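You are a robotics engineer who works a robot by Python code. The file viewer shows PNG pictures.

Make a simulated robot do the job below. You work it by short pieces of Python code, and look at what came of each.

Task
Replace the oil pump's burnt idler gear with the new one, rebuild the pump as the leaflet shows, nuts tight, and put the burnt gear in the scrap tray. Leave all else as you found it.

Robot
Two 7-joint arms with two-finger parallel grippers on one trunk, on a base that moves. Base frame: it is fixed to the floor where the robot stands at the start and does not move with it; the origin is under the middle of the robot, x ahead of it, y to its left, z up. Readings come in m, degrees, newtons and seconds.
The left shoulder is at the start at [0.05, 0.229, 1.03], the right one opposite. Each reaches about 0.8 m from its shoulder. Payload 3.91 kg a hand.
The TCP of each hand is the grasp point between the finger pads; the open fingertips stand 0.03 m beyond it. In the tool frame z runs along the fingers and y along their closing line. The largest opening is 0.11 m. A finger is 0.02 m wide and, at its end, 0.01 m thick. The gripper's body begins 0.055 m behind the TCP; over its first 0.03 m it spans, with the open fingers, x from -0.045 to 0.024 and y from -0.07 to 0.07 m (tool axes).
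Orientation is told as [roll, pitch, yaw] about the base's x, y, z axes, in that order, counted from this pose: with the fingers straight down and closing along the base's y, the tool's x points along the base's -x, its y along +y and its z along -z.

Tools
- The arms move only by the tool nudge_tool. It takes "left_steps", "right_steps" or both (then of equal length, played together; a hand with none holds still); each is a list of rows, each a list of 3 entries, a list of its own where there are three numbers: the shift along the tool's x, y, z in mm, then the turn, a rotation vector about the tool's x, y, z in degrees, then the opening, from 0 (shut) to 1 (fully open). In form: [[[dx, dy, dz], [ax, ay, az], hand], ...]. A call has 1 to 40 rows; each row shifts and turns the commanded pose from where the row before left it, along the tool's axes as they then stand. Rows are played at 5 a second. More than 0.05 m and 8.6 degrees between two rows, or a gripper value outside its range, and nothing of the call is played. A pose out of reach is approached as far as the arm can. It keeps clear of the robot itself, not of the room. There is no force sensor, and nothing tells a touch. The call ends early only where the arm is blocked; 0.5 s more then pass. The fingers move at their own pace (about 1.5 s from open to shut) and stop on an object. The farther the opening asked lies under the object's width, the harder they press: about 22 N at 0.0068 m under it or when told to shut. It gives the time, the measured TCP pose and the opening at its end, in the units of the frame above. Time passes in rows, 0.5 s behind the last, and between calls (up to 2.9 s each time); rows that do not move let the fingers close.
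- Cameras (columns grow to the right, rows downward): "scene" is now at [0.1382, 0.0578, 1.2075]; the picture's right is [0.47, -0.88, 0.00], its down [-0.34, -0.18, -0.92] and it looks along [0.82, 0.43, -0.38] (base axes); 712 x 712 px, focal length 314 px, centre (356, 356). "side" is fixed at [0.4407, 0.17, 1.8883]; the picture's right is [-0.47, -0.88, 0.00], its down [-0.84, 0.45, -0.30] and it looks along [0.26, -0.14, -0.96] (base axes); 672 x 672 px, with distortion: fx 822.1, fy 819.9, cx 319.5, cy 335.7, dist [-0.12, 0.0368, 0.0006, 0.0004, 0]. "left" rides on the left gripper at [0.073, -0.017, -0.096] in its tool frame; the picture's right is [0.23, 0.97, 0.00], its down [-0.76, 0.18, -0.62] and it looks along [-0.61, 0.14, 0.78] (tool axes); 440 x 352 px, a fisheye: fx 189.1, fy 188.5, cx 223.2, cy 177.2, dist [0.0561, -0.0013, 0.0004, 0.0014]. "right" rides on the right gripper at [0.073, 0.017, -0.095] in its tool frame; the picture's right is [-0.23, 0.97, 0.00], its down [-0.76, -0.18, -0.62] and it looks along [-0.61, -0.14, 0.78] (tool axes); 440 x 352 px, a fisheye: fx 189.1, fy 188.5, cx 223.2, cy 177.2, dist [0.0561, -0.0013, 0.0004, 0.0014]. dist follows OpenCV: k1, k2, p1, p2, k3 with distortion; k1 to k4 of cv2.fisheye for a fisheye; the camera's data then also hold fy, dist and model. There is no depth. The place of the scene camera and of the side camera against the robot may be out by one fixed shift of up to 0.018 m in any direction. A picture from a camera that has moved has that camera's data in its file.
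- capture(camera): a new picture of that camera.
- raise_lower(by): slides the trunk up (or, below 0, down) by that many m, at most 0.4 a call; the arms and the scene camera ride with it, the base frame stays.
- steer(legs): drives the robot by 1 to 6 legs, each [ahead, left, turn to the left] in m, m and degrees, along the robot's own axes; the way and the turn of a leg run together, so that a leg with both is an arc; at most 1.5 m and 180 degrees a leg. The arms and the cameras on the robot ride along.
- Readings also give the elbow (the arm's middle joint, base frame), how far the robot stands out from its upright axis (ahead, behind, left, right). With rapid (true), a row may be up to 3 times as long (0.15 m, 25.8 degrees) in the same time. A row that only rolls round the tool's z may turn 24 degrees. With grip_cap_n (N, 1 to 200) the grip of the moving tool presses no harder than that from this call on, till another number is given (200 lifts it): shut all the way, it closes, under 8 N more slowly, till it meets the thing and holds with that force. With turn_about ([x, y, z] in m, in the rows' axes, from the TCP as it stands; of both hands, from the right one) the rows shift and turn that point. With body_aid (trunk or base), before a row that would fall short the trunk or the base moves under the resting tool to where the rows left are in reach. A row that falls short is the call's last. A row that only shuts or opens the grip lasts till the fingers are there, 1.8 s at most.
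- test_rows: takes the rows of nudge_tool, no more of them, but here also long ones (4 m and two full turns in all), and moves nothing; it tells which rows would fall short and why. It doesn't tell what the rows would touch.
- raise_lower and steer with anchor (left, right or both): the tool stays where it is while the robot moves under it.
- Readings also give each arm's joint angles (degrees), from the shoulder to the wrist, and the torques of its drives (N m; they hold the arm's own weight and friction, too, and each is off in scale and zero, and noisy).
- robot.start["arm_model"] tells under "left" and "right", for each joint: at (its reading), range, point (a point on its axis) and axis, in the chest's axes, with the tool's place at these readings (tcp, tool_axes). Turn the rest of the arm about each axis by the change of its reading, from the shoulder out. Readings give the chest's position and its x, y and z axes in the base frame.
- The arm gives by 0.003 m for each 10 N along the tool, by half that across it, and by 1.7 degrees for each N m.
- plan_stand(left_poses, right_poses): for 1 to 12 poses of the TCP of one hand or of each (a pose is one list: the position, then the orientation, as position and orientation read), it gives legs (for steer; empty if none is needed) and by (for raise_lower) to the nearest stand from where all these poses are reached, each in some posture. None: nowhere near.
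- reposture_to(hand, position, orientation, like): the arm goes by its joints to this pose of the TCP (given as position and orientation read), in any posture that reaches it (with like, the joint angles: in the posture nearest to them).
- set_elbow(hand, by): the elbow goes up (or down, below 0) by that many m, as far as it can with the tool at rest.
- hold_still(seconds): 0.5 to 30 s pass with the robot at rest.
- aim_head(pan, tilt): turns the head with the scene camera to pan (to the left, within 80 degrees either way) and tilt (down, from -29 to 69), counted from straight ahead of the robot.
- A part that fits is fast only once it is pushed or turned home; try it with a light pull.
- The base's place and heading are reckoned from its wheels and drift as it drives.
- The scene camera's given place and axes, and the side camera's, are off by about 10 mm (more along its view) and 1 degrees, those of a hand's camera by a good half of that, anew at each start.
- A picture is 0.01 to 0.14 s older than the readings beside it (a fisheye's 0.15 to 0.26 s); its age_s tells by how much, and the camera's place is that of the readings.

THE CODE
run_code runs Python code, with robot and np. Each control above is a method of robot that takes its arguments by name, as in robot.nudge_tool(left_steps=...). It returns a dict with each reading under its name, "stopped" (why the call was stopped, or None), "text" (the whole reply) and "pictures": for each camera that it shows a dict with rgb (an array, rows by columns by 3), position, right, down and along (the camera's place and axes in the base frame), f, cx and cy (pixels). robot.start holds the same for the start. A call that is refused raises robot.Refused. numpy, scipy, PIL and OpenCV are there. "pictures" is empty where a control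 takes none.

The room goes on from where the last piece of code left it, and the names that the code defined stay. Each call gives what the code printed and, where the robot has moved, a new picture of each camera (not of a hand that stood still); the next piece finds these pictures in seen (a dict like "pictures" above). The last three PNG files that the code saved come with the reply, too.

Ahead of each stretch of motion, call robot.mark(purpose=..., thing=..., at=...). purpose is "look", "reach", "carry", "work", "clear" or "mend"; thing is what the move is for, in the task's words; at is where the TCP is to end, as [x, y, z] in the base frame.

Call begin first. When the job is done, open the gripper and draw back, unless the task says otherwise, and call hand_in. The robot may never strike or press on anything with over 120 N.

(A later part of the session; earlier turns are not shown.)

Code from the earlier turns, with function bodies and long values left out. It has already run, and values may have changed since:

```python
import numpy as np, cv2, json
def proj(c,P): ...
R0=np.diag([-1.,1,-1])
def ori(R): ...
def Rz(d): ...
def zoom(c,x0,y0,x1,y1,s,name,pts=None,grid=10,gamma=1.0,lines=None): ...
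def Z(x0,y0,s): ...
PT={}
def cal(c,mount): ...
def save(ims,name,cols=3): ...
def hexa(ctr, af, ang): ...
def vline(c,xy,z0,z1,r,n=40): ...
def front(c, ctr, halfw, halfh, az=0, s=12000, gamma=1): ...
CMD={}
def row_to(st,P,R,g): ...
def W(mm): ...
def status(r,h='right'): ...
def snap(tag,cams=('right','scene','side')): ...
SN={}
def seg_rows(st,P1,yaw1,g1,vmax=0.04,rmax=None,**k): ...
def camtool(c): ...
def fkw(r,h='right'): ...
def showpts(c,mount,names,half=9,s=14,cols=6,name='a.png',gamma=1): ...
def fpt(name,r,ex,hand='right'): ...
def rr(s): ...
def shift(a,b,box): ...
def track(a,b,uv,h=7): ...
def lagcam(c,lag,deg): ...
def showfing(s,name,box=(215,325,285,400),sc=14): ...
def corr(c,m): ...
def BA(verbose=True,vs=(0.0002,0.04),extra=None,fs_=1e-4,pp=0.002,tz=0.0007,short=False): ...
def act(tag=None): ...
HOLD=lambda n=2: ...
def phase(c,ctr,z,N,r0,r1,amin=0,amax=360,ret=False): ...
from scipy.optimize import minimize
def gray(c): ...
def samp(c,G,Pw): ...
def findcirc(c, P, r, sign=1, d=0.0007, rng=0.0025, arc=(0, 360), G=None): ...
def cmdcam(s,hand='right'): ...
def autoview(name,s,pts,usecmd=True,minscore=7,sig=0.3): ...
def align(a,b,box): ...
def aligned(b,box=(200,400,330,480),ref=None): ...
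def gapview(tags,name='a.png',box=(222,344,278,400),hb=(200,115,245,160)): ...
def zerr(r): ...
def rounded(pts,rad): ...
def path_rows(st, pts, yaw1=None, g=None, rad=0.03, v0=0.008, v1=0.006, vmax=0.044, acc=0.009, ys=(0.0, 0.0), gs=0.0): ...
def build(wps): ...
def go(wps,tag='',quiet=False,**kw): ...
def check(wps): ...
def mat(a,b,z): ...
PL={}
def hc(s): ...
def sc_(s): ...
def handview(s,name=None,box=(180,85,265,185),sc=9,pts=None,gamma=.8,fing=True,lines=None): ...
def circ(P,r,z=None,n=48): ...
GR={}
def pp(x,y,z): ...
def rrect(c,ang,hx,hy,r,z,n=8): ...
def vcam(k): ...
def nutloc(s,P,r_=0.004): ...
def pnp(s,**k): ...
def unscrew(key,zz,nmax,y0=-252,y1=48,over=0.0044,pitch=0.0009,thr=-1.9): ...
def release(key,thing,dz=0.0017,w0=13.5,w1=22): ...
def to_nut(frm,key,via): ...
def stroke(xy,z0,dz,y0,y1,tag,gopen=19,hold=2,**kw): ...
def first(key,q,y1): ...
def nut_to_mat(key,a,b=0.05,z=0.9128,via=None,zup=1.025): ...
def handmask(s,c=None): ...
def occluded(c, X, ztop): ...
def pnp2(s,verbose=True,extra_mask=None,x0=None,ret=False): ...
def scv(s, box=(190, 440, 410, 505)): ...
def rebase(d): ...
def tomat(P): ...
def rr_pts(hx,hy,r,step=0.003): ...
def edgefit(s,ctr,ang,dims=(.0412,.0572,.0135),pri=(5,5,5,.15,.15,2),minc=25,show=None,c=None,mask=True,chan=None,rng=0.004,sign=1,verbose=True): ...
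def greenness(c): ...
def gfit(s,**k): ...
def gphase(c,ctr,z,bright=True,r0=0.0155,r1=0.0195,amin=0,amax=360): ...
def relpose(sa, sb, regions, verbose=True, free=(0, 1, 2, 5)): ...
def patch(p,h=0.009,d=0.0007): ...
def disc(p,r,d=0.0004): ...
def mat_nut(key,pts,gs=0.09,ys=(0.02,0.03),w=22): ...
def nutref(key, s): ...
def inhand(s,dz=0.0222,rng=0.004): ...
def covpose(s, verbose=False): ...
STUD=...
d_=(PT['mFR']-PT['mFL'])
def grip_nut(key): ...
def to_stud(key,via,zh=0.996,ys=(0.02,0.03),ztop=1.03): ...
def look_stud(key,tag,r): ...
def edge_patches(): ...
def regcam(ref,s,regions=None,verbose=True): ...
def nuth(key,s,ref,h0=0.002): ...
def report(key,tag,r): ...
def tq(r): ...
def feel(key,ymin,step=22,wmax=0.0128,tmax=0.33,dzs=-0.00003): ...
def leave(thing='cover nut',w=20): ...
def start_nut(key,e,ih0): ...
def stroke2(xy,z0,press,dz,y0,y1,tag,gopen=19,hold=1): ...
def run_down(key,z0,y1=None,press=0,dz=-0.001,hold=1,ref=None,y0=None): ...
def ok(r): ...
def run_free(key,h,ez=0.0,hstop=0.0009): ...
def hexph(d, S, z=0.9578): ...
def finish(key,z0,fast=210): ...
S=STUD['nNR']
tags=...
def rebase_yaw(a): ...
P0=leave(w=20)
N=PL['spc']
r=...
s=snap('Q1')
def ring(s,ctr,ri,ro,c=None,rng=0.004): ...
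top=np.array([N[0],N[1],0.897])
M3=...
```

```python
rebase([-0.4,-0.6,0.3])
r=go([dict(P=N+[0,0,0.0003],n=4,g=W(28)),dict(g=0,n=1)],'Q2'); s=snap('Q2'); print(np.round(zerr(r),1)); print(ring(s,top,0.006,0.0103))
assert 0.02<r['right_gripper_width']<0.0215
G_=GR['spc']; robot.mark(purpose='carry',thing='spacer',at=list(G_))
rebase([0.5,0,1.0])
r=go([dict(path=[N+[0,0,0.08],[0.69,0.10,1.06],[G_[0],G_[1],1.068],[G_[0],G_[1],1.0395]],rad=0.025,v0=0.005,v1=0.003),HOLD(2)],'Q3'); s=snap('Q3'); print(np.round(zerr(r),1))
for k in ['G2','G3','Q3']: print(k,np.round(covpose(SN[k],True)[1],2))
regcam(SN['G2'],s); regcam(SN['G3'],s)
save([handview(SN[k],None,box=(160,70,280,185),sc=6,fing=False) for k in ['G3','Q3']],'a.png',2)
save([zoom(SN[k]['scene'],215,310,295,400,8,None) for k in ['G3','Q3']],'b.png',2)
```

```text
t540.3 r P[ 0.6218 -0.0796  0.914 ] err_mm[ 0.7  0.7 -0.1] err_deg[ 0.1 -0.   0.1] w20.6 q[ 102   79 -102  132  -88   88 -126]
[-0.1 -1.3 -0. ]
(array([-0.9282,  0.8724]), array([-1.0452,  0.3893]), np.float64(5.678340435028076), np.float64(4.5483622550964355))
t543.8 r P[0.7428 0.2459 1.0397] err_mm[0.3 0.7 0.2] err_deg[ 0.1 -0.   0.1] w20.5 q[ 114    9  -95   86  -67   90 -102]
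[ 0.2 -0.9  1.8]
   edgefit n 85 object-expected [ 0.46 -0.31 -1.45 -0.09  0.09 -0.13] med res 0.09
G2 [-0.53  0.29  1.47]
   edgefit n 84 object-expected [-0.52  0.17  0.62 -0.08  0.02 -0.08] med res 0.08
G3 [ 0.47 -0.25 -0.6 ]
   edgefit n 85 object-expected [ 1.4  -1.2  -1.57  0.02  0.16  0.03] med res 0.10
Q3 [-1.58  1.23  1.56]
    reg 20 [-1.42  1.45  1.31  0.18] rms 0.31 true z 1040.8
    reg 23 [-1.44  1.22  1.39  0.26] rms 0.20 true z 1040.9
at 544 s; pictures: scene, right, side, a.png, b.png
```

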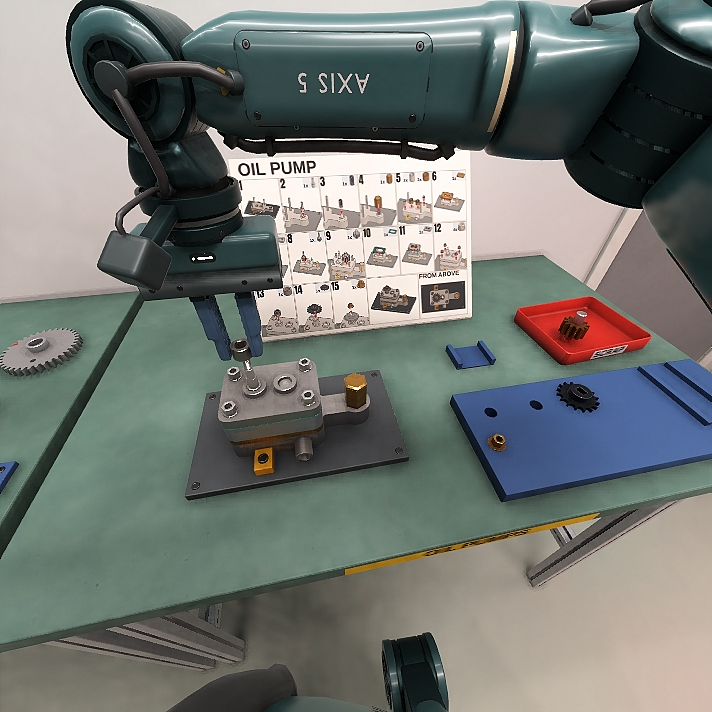

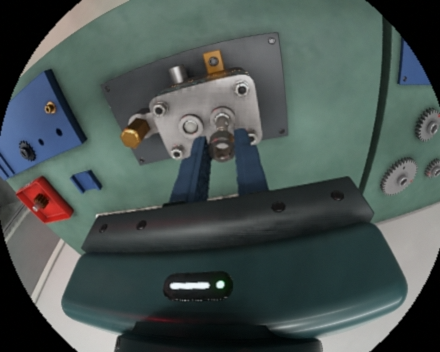

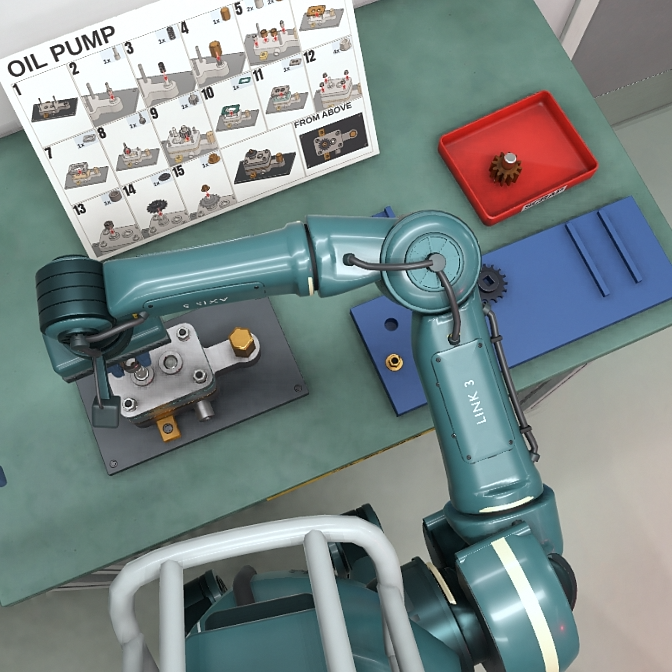

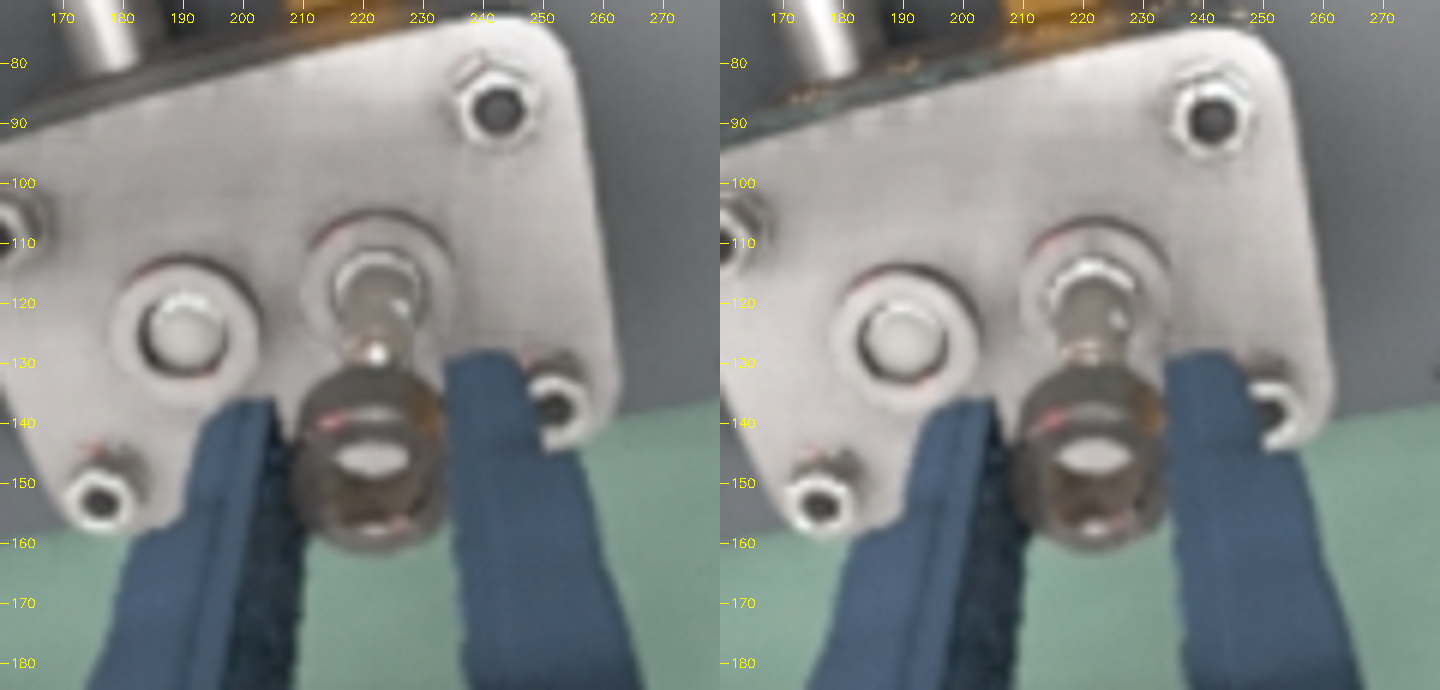

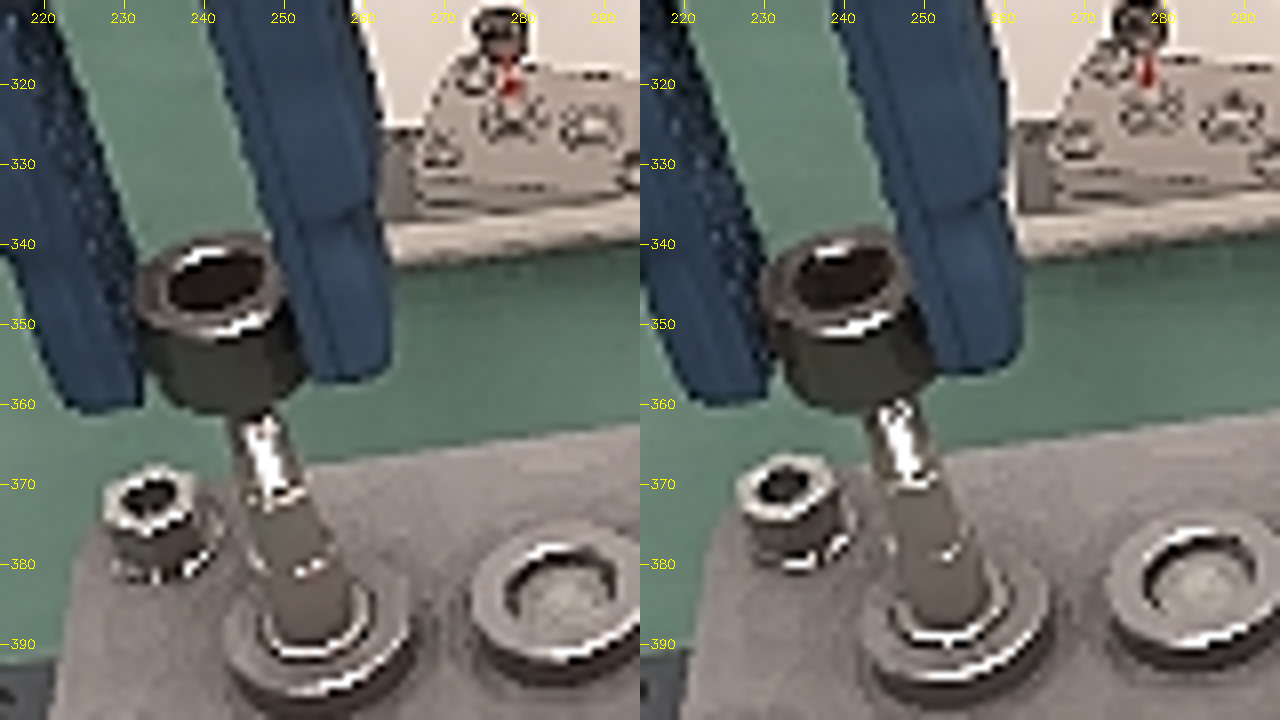

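```python
da=covpose(SN['G3'])[0]; db,_=regcam(SN['G3'],s,verbose=False)
for key in STUD:
    a,sa=findcirc(da,STUD[key],0.004,1); b,sb=findcirc(db,STUD[key],0.004,1); v=db['position']-b; u=v[:2]/np.linalg.norm(v[:2])
    print(key,np.round((b-a)[:2]*1000,2),'-> dh %.2f'%(-((b-a)[:2]@u)/(np.linalg.norm(v[:2])/v[2])*1000),'%.1f %.1f'%(sa,sb))
rebase([-1.0,1.0,0])
r=go([dict(P=[G_[0],G_[1],1.034],n=1),dict(path=[[G_[0],G_[1],1.015]],v0=0.005,v1=0.002,vmax=0.005),HOLD(1)],'Q4'); s=snap('Q4'); e=zerr(r); print(np.round(e,1),r['right_joint torques']); y=regcam(SN['G2'],s)[1]
if y[2]<3.0:
    r=go([dict(path=[[G_[0],G_[1],1.001]],v0=0.003,v1=0.002,vmax=0.004),HOLD(1)],'Q5'); s=snap('Q5'); e=zerr(r); print(np.round(e,1),r['right_joint torques']); y=regcam(SN['G2'],s)[1]
save([handview(SN['G2'],None,box=(160,70,280,185),sc=6,fing=False),handview(s,None,box=(160,70,280,185),sc=6,fing=False)],'a.png',2)
zoom(s['scene'],215,330,295,420,9,'b.png')
```

```text
nNR [-0.32  0.1 ] -> dh -0.45 8.1 8.9
nFL [-0.42 -0.  ] -> dh -0.78 6.4 5.7
nNL [-0.21 -0.04] -> dh -0.89 9.6 10.1
nFR [-0.08  0.19] -> dh -0.28 8.4 8.6
t545.1 r P[0.7433 0.2442 1.0137] err_mm[ 0.8 -1.  -1.3] err_deg[0.1 0.1 0.1] w20.5 q[ 111    9  -96   88  -69   88 -101]
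[-1.3 -2.   0.3] [9.38, 2.59, 5.51, -1.57, -0.06, 0.07, 0.05]
    reg 20 [-0.49  0.44  3.8   0.21] rms 0.25 true z 1018.8
at 545 s; pictures: scene, right, side, a.png, b.png
```

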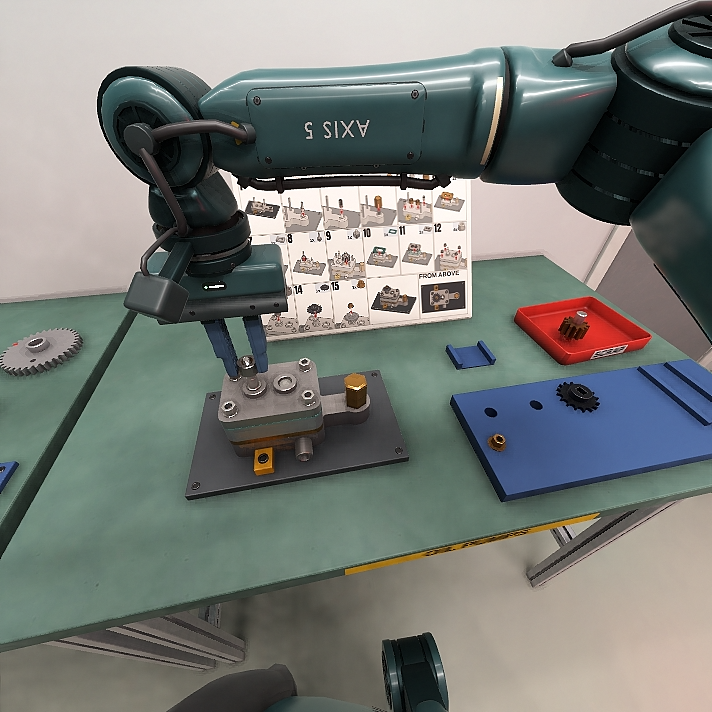

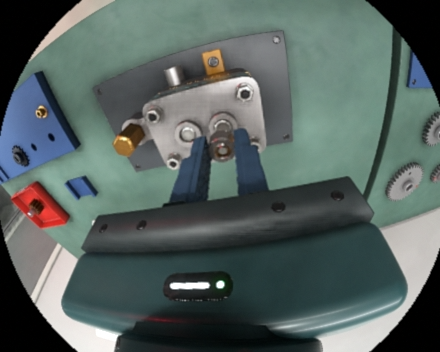

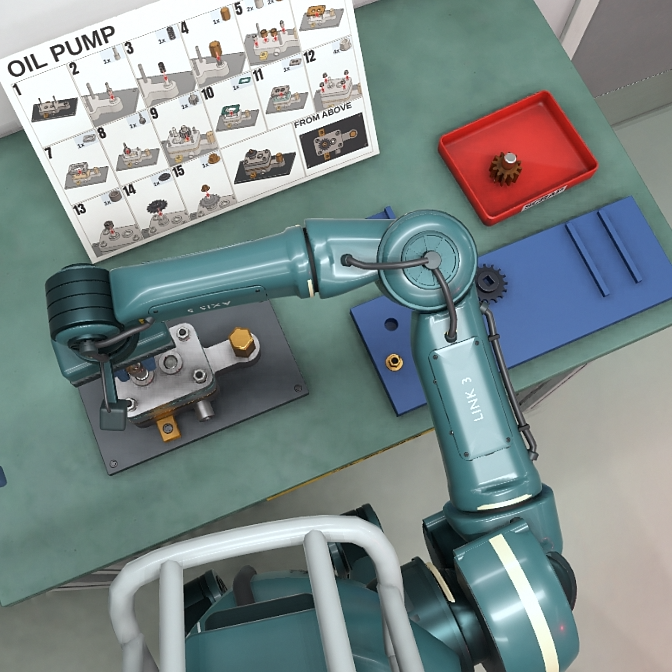

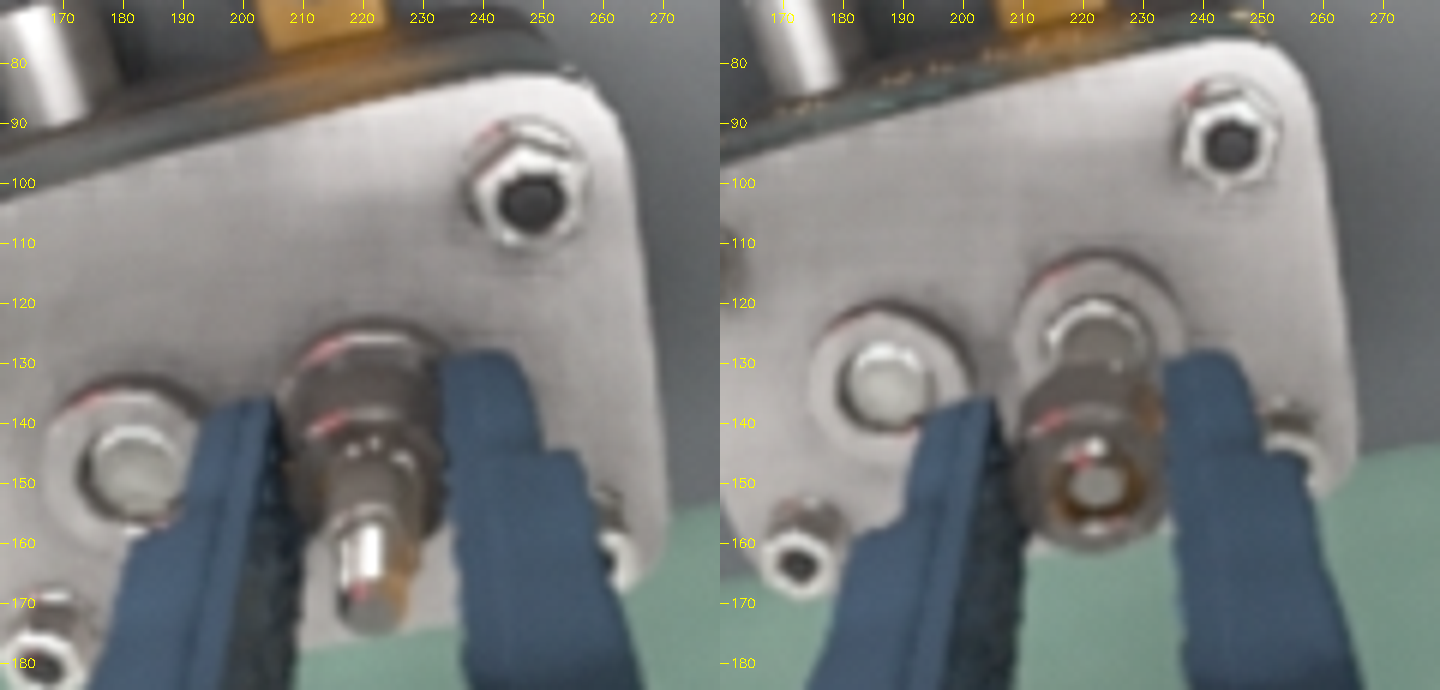

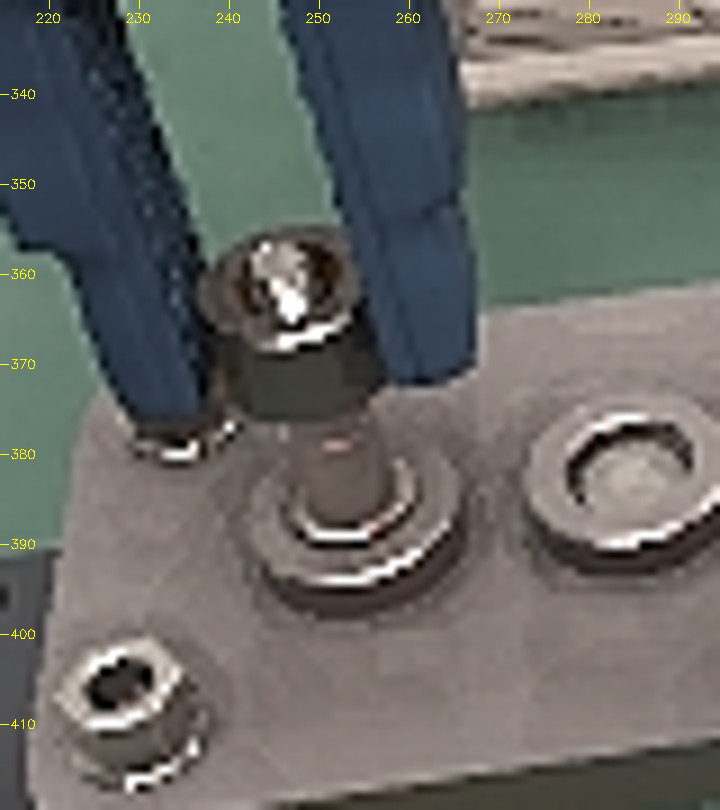

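```python
r=go([dict(path=[[G_[0],G_[1],0.9882]],v0=0.003,v1=0.002,vmax=0.005),HOLD(2)],'Q5'); s=snap('Q5'); e=zerr(r); print(np.round(e,1),r['right_joint torques']); y=regcam(SN['G2'],s)[1]
save([handview(SN['G2'],None,box=(160,70,280,185),sc=6,fing=False),handview(s,None,box=(160,70,280,185),sc=6,fing=False)],'a.png',2)
save([zoom(SN[k]['scene'],215,335,295,420,8,None) for k in ['G2','Q5']],'b.png',2)
```

```text
t546.8 r P[0.7427 0.2462 0.9903] err_mm[0.2 1.  2.1] err_deg[ 0.1 -0.1  0.1] w20.5 q[ 109    9  -98   90  -71   86 -100]
[2.1 1.6 4. ] [8.11, 1.29, 3.86, -1.0, 0.1, -0.04, -0.06]
    reg 20 [-0.41  0.66  4.06  0.12] rms 0.17 true z 992.3
at 547 s; pictures: scene, right, side, a.png, b.png
```

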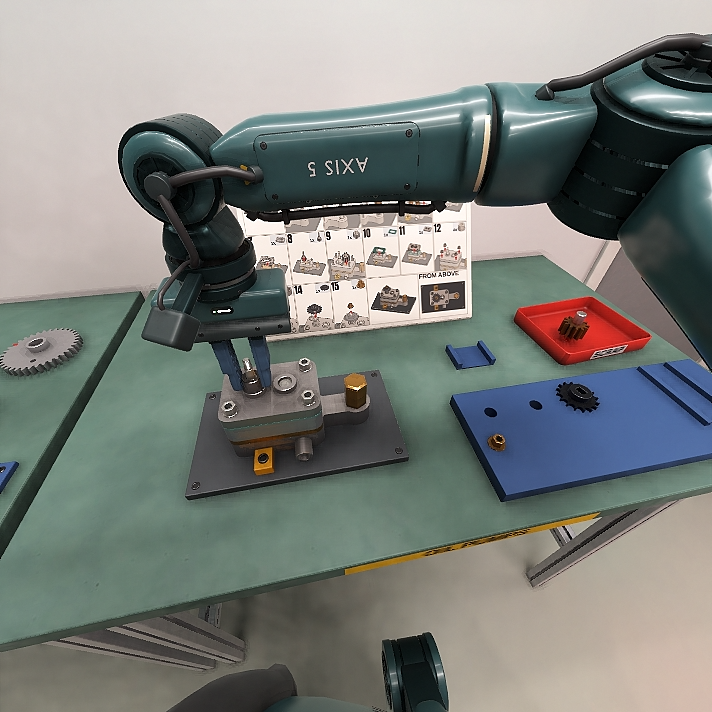

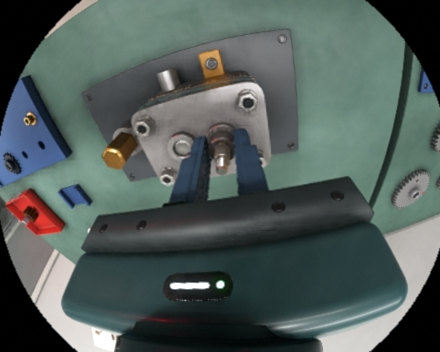

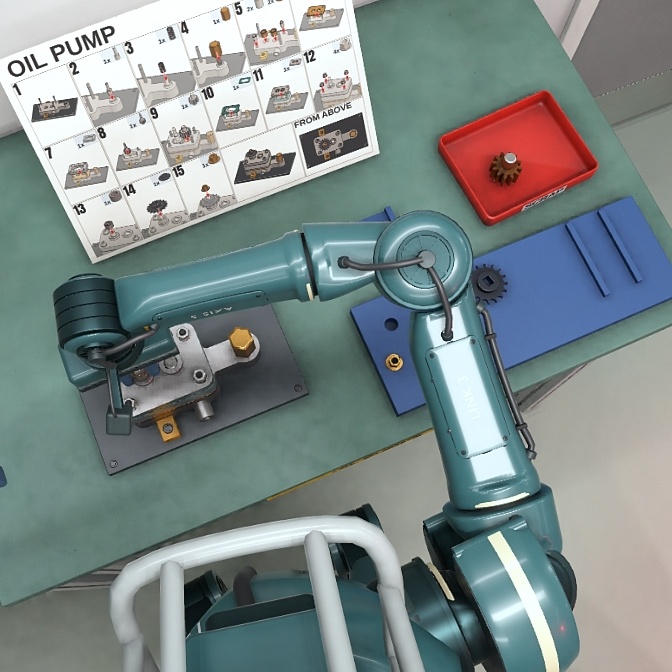

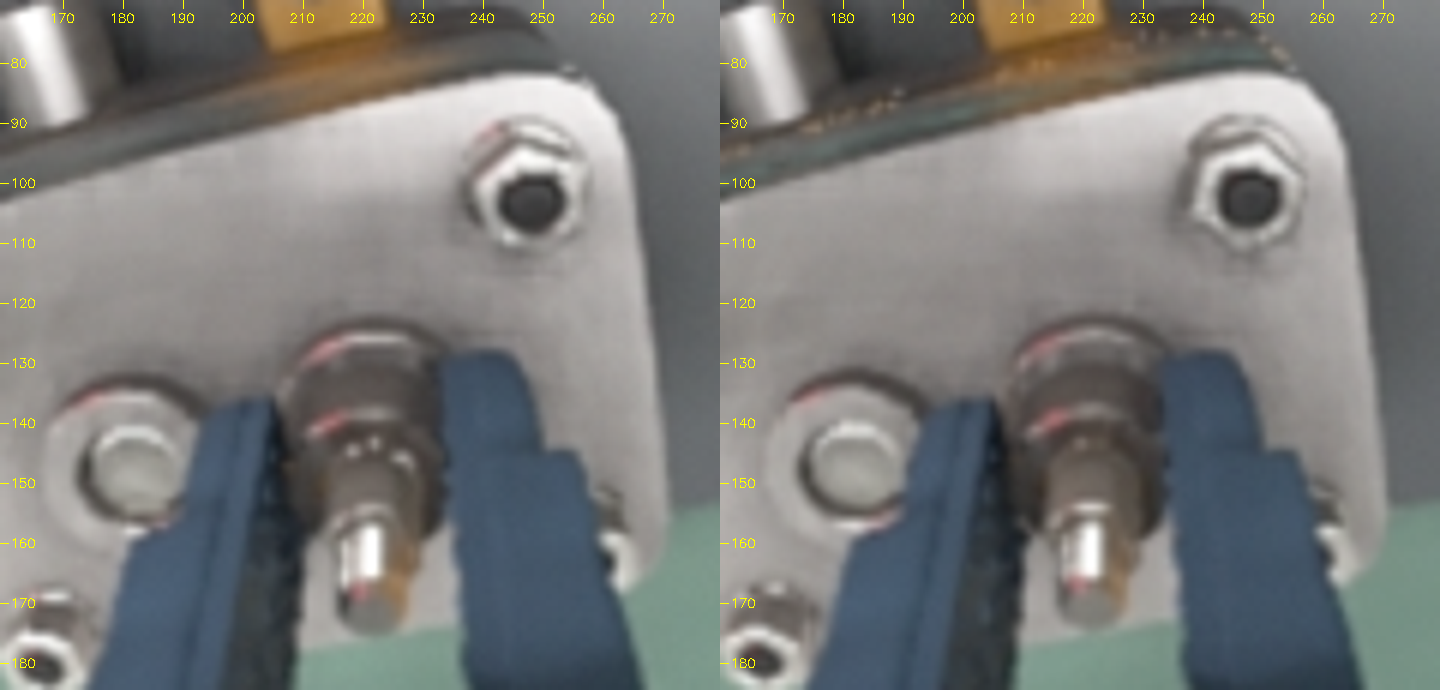

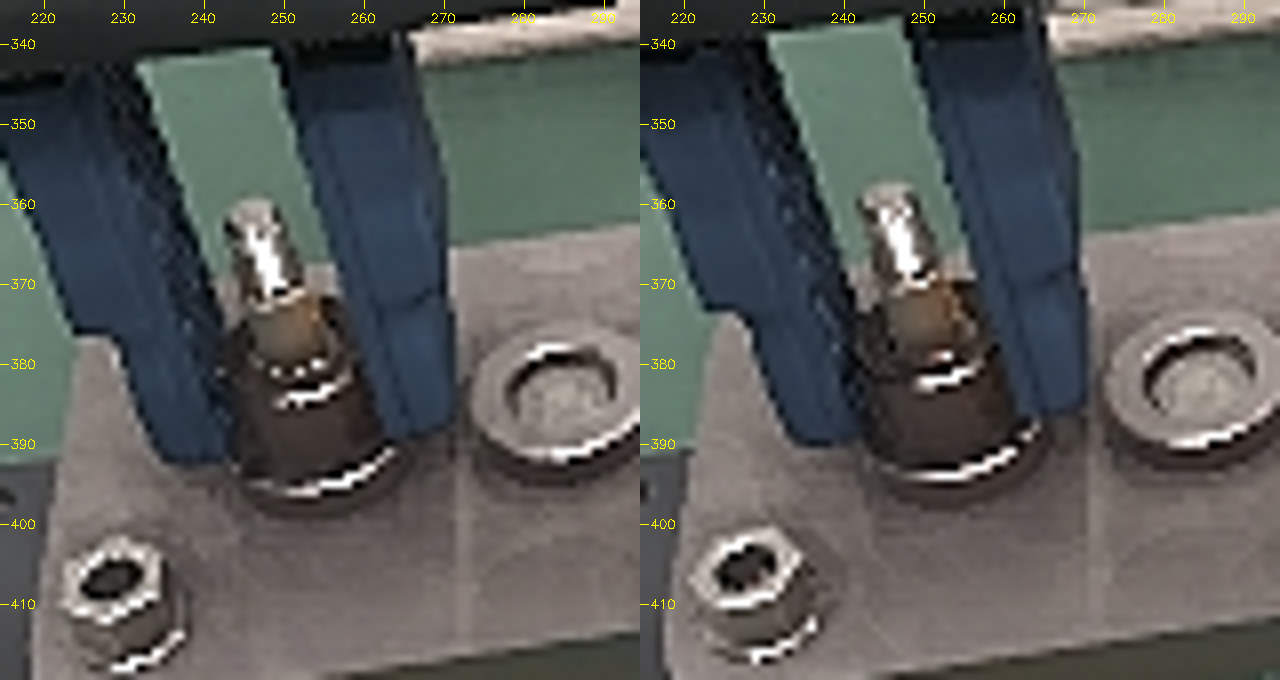

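```python
robot.mark(purpose='clear',thing='spacer',at=[G_[0],G_[1],1.04])
r=go([dict(P=[G_[0],G_[1],0.9897],g=W(31),n=1)],'Q6',quiet=True); s=snap('Q6'); print(np.round(zerr(r),1)); y=regcam(SN['G1'],s)[1]
N=PL['spr']; robot.mark(purpose='reach',thing='sprocket',at=list(N))
rebase([-0.5,0,-0.5])
r=go([dict(path=[[G_[0],G_[1],1.055],[0.69,0.02,1.035],N+[0,0,0.07],N+[0,0,0.02]],g=W(37),gs=0.07,rad=0.022,v0=0.006,v1=0.004),HOLD(2)],'R1'); s=snap('R1'); print(np.round(zerr(r),1))
save([handview(SN[k],None,box=(170,95,275,195),sc=4.5,fing=False) for k in ['F1','F2','F3','F4','F5','R1']],'a.png',3)
save([handview(SN[k],None,box=(195,120,250,180),sc=12,fing=False) for k in ['G1','Q6']],'b.png',2)
save([zoom(SN[k]['side'],118,352,163,397,14,None) for k in ['F5','R1']],'c.png',2)
```

```text
[-0.1 -1.2  0.8]
    reg 22 [-0.71  0.42  0.51  0.15] rms 0.16 true z 990.2
t551.5 r P[ 0.6607 -0.1924  0.9342] err_mm[-0.2  0.1 -2. ] err_deg[ 0.2 -0.1  0.2] w36.5 q[ 103   84  -99  112  -87   93 -151]
[-2.  -2.8 -2. ]
at 552 s; pictures: scene, right, side, a.png, b.png, c.png
```

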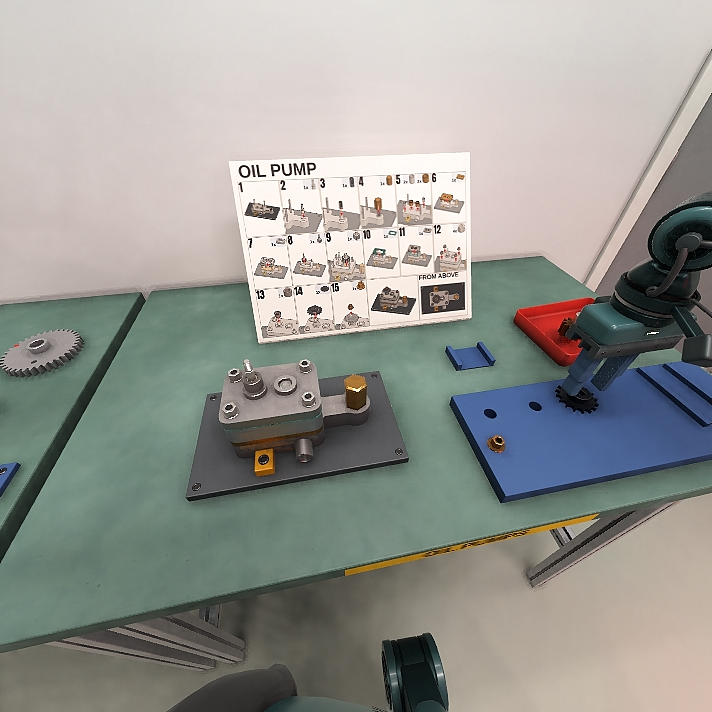

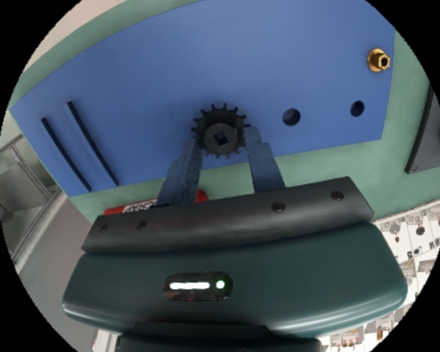

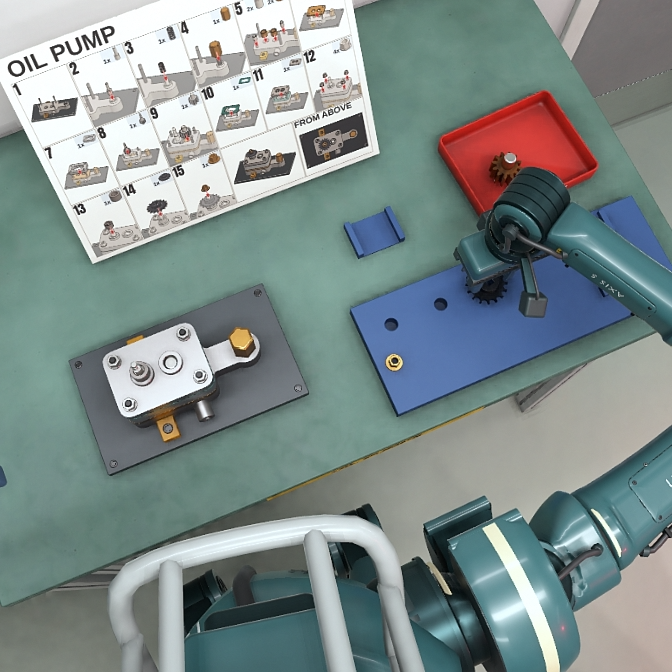

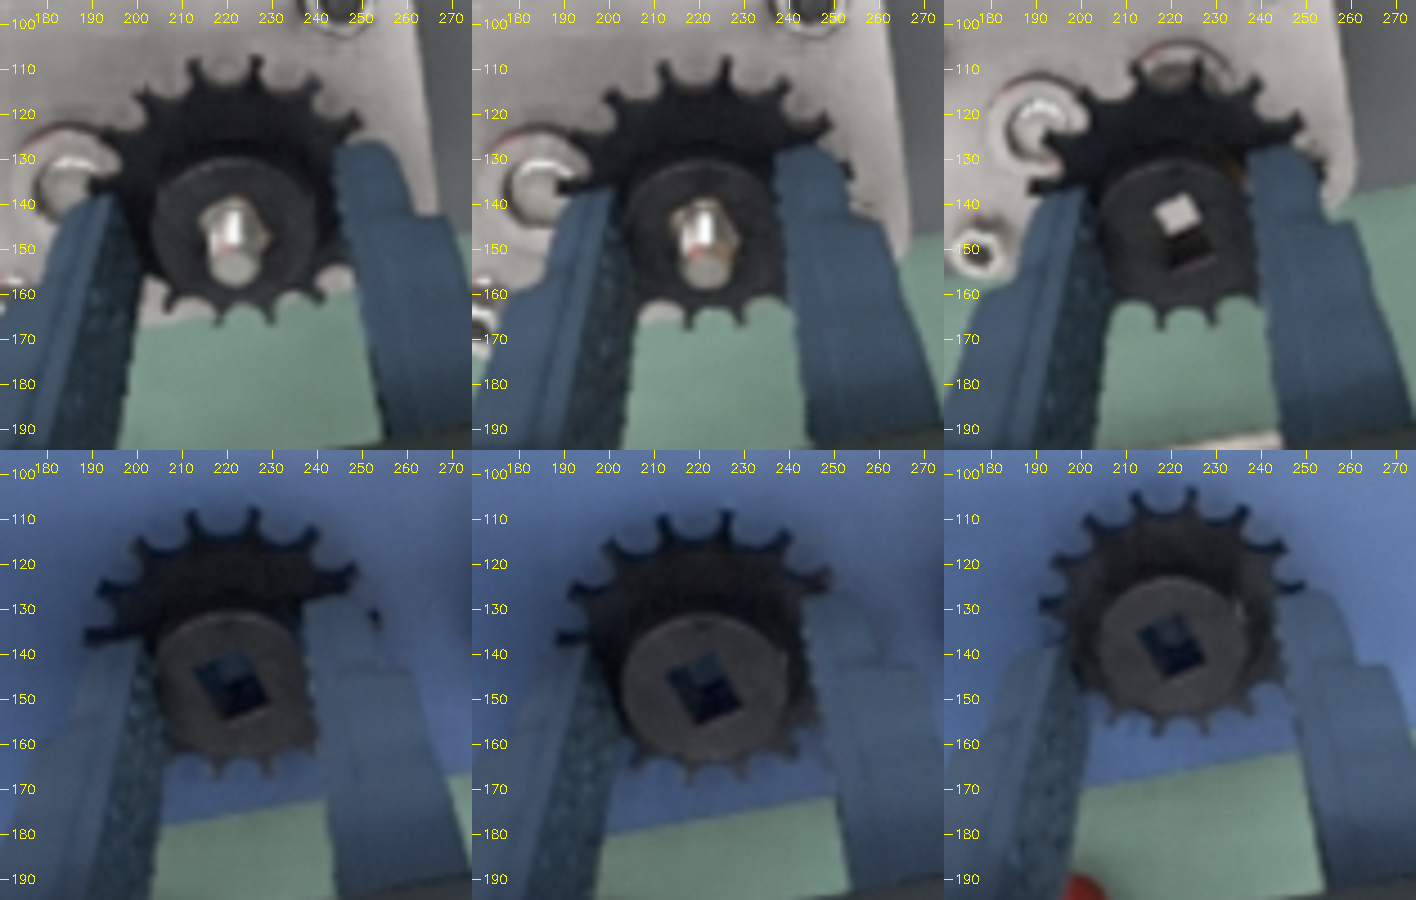

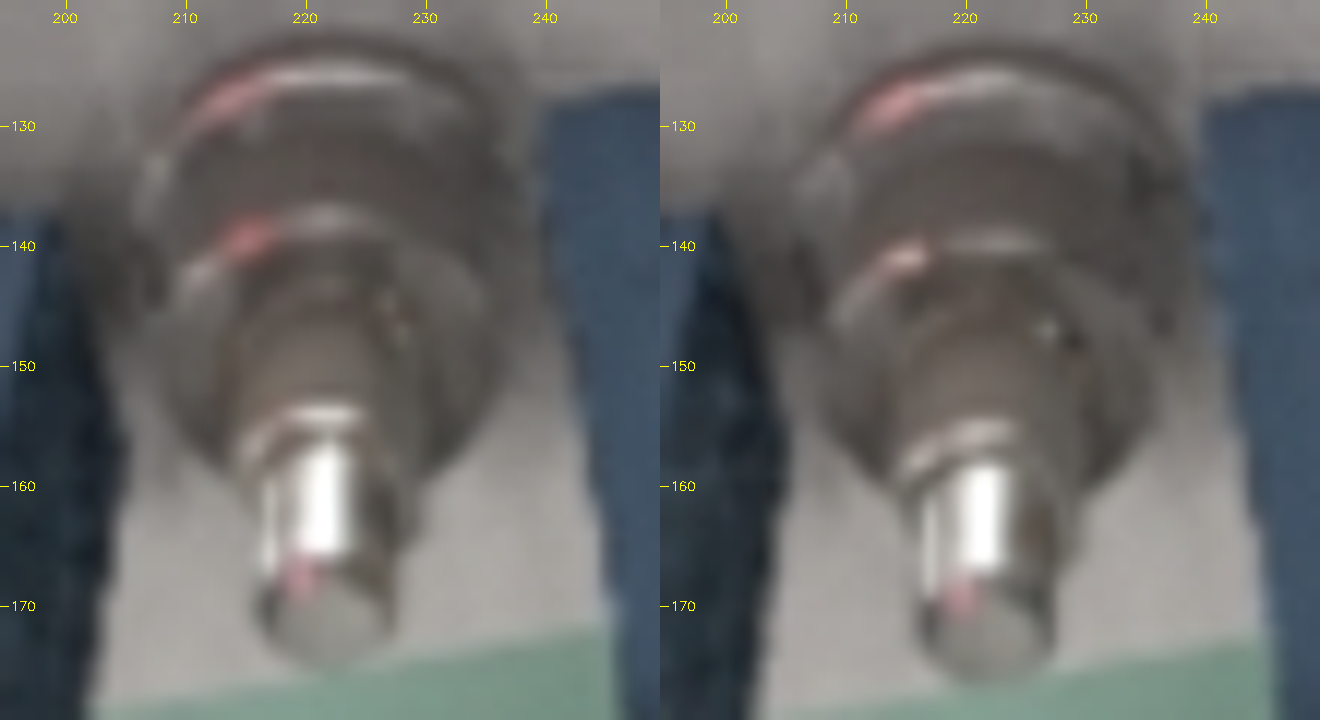

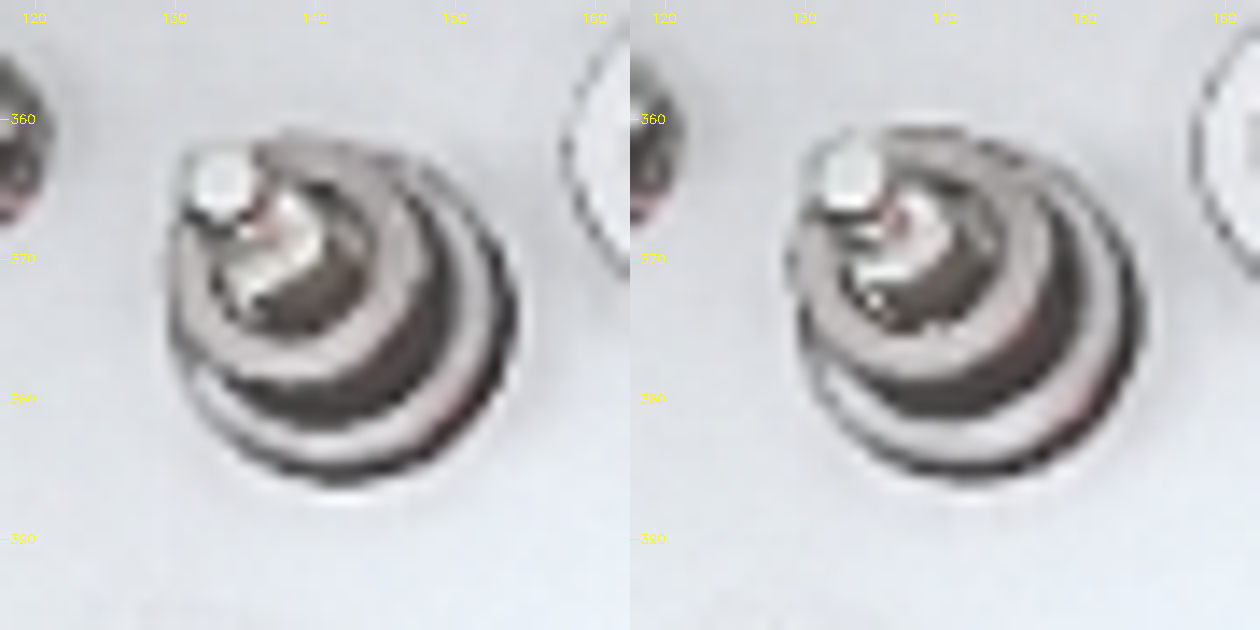

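```python
def sprfit(s,ctr,c=None,verbose=True):
    # centre and phase of the dark toothed outline; ctr at the teeth's top face
    c=c or hc(s); G=gray(c); M=handmask(s); a=np.radians(np.arange(0,360,1.0)); rs=np.arange(0.0195,0.0285,0.0006)
    A,R_=np.meshgrid(a,rs); A=A.ravel(); R_=R_.ravel()
    def pts(x): return np.stack([ctr[0]+x[0]/1000+R_*np.cos(A),ctr[1]+x[1]/1000+R_*np.sin(A),np.full(len(A),ctr[2])],1)
    u=proj(c,pts([0,0])); ok_=~cv2.dilate(M.astype(np.uint8),np.ones((3,3))).astype(bool)[u[:,1].astype(int),u[:,0].astype(int)]
    def f(x):
        t=(A-np.radians(x[2]))*16; prof=0.0215+0.0052*np.clip((np.cos(t)+1)/2,0,1)**2.2; m=np.tanh((R_-prof)/0.0006)
        g=np.log(samp(c,G,pts(x))+8); o=[]
        for k in range(8):
            sel=ok_&(((np.degrees(A)+22.5)%360//45)==k)
            if sel.sum()>200: o.append(np.corrcoef(g[sel],m[sel])[0,1]*sel.sum())
        return -np.sum(o)/ok_.sum()
    b=min(([dx,dy,p] for dx in(-2,0,2) for dy in(-2,0,2) for p in np.arange(0,22.5,3)),key=f)
    o=minimize(f,b,method='Nelder-Mead',options=dict(xatol=0.01,fatol=1e-5,initial_simplex=np.array(b)+np.r_[np.zeros((1,3)),np.eye(3)*.7]))
    if verbose: print('   sprocket centre',np.round(o.x[:2],2),'phase %.2f'%(o.x[2]%22.5),'score %.2f'%-o.fun)
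    return o.x
for k in ['F1','F2','F3','F4','F5']:
    print(k,end=''); P_=SN[k]['cmd']['right']['P']; sprfit(SN[k],P_-[0,0,0.0323 if k=='F1' else 0.0313])
print('R1',end=''); sprfit(s,N-[0,0,0.0313]); sprfit(s,N-[0,0,0.0295])
M4=[patch(PT['hole'],0.013),patch([0.661,-0.1925,0.886],0.03,0.0012),patch([0.6265,-0.0347,0.888],0.012)]+[patch(PT['mNL']+d_*a) for a in (0,0.15,0.3,0.45,0.6,0.8)]+[patch(PT['mFL']+d_*a) for a in (0,0.15,0.3,0.45)]+[patch([0.63,-0.325,0.885],0.02,0.001),patch([0.627,-0.375,0.885],0.02,0.001)]
for k in ['F4','F5']: relpose(SN[k],s,M4)
```

```text
F1   sprocket centre [-2.1   0.94] phase 18.59 score 0.89
F2   sprocket centre [-2.15  0.61] phase 18.60 score 0.94
F3   sprocket centre [-2.    0.68] phase 18.46 score 0.92
F4   sprocket centre [-2.26  0.66] phase 18.73 score 0.91
F5   sprocket centre [-1.55  0.52] phase 18.86 score 0.82
R1   sprocket centre [-0.05 -1.43] phase 18.46 score 0.81
   sprocket centre [-0.74 -1.15] phase 18.43 score 0.84
   relpose 9 [-1.56  2.16 -4.07 -0.03] rms 0.16
   relpose 10 [-1.39  2.14 -0.49  0.02] rms 0.15
at 552 s; pictures: none, as the robot has not moved
```

```python
rebase([-1.5,2.15,-2.0])
r=go([dict(P=N,n=4,g=W(34)),dict(g=0,n=1)],'R2'); s=snap('R2'); print(np.round(zerr(r),1),r['right_joint torques']); sprfit(s,N-[0,0,0.0313]); relpose(SN['F4'],s,M4)
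save([handview(SN[k],None,box=(170,95,275,195),sc=6,fing=False) for k in ['F4','R2']],'a.png',2)
```

```text
t553.1 r P[ 0.6623 -0.195   0.9152] err_mm[ 1.4 -2.5 -1. ] err_deg[ 0.2 -0.1  0.1] w27.2 q[ 101   84 -100  112  -89   90 -151]
[-1.  -0.2 -0.3] [4.59, -2.24, 5.83, 0.38, 0.02, 0.07, 0.02]
   sprocket centre [-2.37  0.55] phase 18.55 score 0.91
   relpose 10 [-0.07 -0.79 -1.93  0.01] rms 0.07
at 553 s; pictures: scene, right, side, a.png
```

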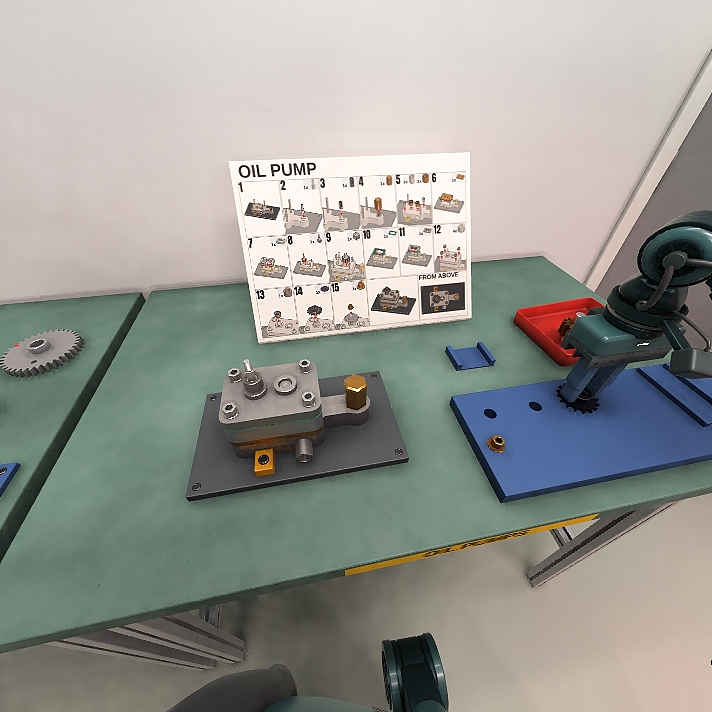

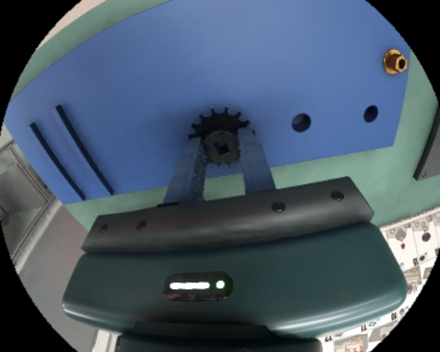

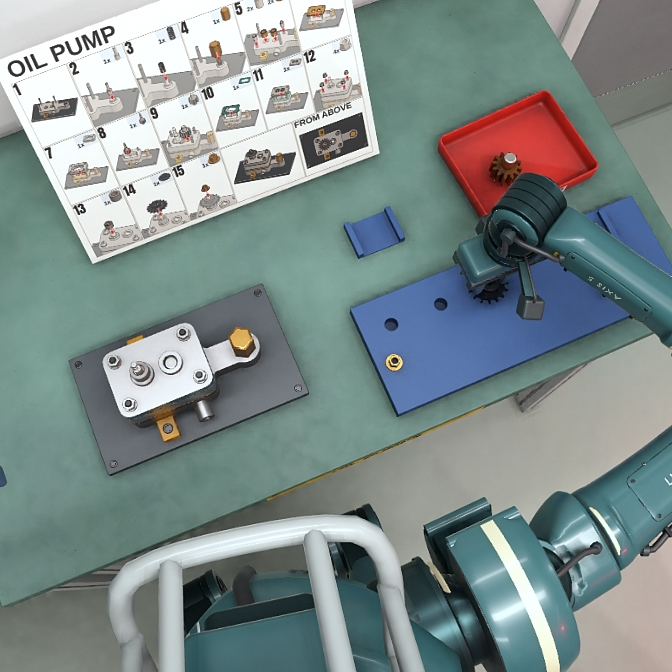

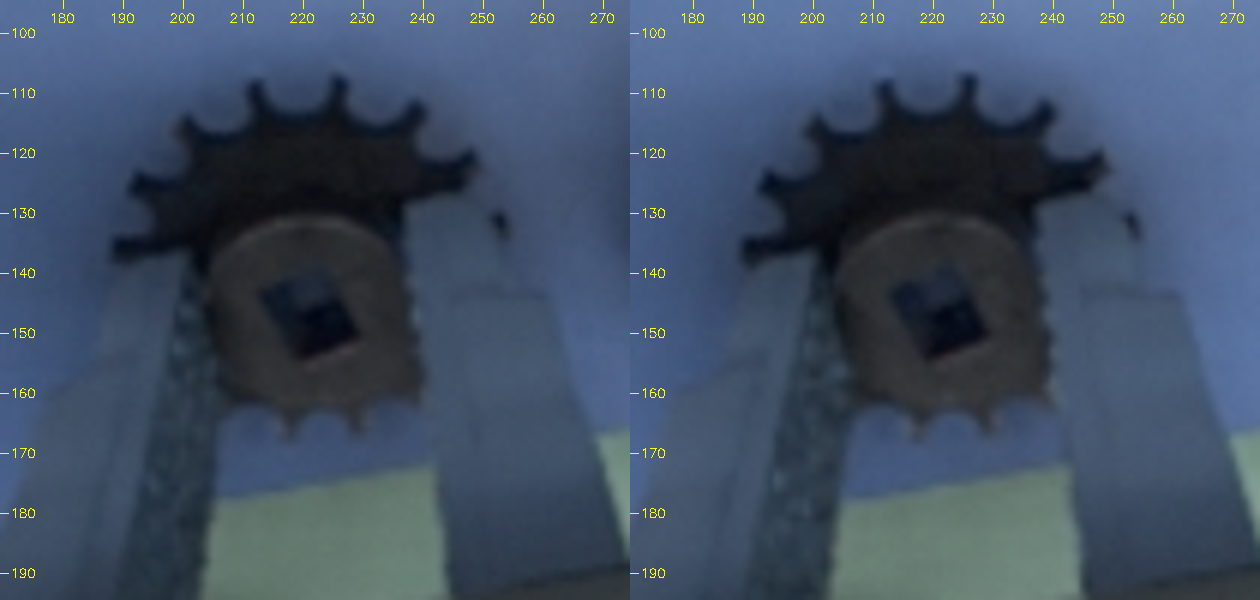

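```python
G_=GR['spr']; robot.mark(purpose='carry',thing='sprocket',at=list(G_))
rebase([1.2,-1.8,2.0])
r=go([dict(path=[N+[0,0,0.08],[0.70,0.05,1.06],[G_[0],G_[1],1.07],[G_[0],G_[1],1.041]],rad=0.025,v0=0.005,v1=0.003),HOLD(2)],'R3'); s=snap('R3'); print(np.round(zerr(r),1))
for k in ['F1','F2','F3','R3']: print(k,np.round(covpose(SN[k],True)[1],2))
regcam(SN['F2'],s); regcam(SN['F3'],s); sprfit(s,CMD['right']['P']-[0,0,0.0313])
save([handview(SN[k],None,box=(160,70,280,185),sc=6,fing=False) for k in ['F3','R3']],'a.png',2)
```

```text
t557.0 r P[0.7435 0.2456 1.0411] err_mm[1.  0.4 0.1] err_deg[ 0.2 -0.1  0.1] w26.9 q[ 114    9  -95   86  -66   90 -102]
[0.1 0.4 0.3]
   edgefit n 74 object-expected [-0.29 -0.13 -1.5  -0.02 -0.01 -0.13] med res 0.09
F1 [0.25 0.13 1.51]
   edgefit n 81 object-expected [-1.09 -0.24 -1.61  0.02  0.06 -0.13] med res 0.10
F2 [1.01 0.25 1.61]
   edgefit n 80 object-expected [ 0.09 -0.62 -1.57 -0.01  0.45 -0.08] med res 0.08
F3 [-0.66  0.61  1.58]
   edgefit n 80 object-expected [-0.22 -1.26 -2.31 -0.02  0.09  0.04] med res 0.08
R3 [0.13 1.23 2.32]
    reg 21 [0.28 1.36 1.94 0.05] rms 0.37 true z 1042.9
    reg 22 [0.5  1.36 2.53 0.03] rms 0.20 true z 1043.5
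   sprocket centre [-1.96  0.57] phase 18.71 score 0.92
at 557 s; pictures: scene, right, side, a.png
```

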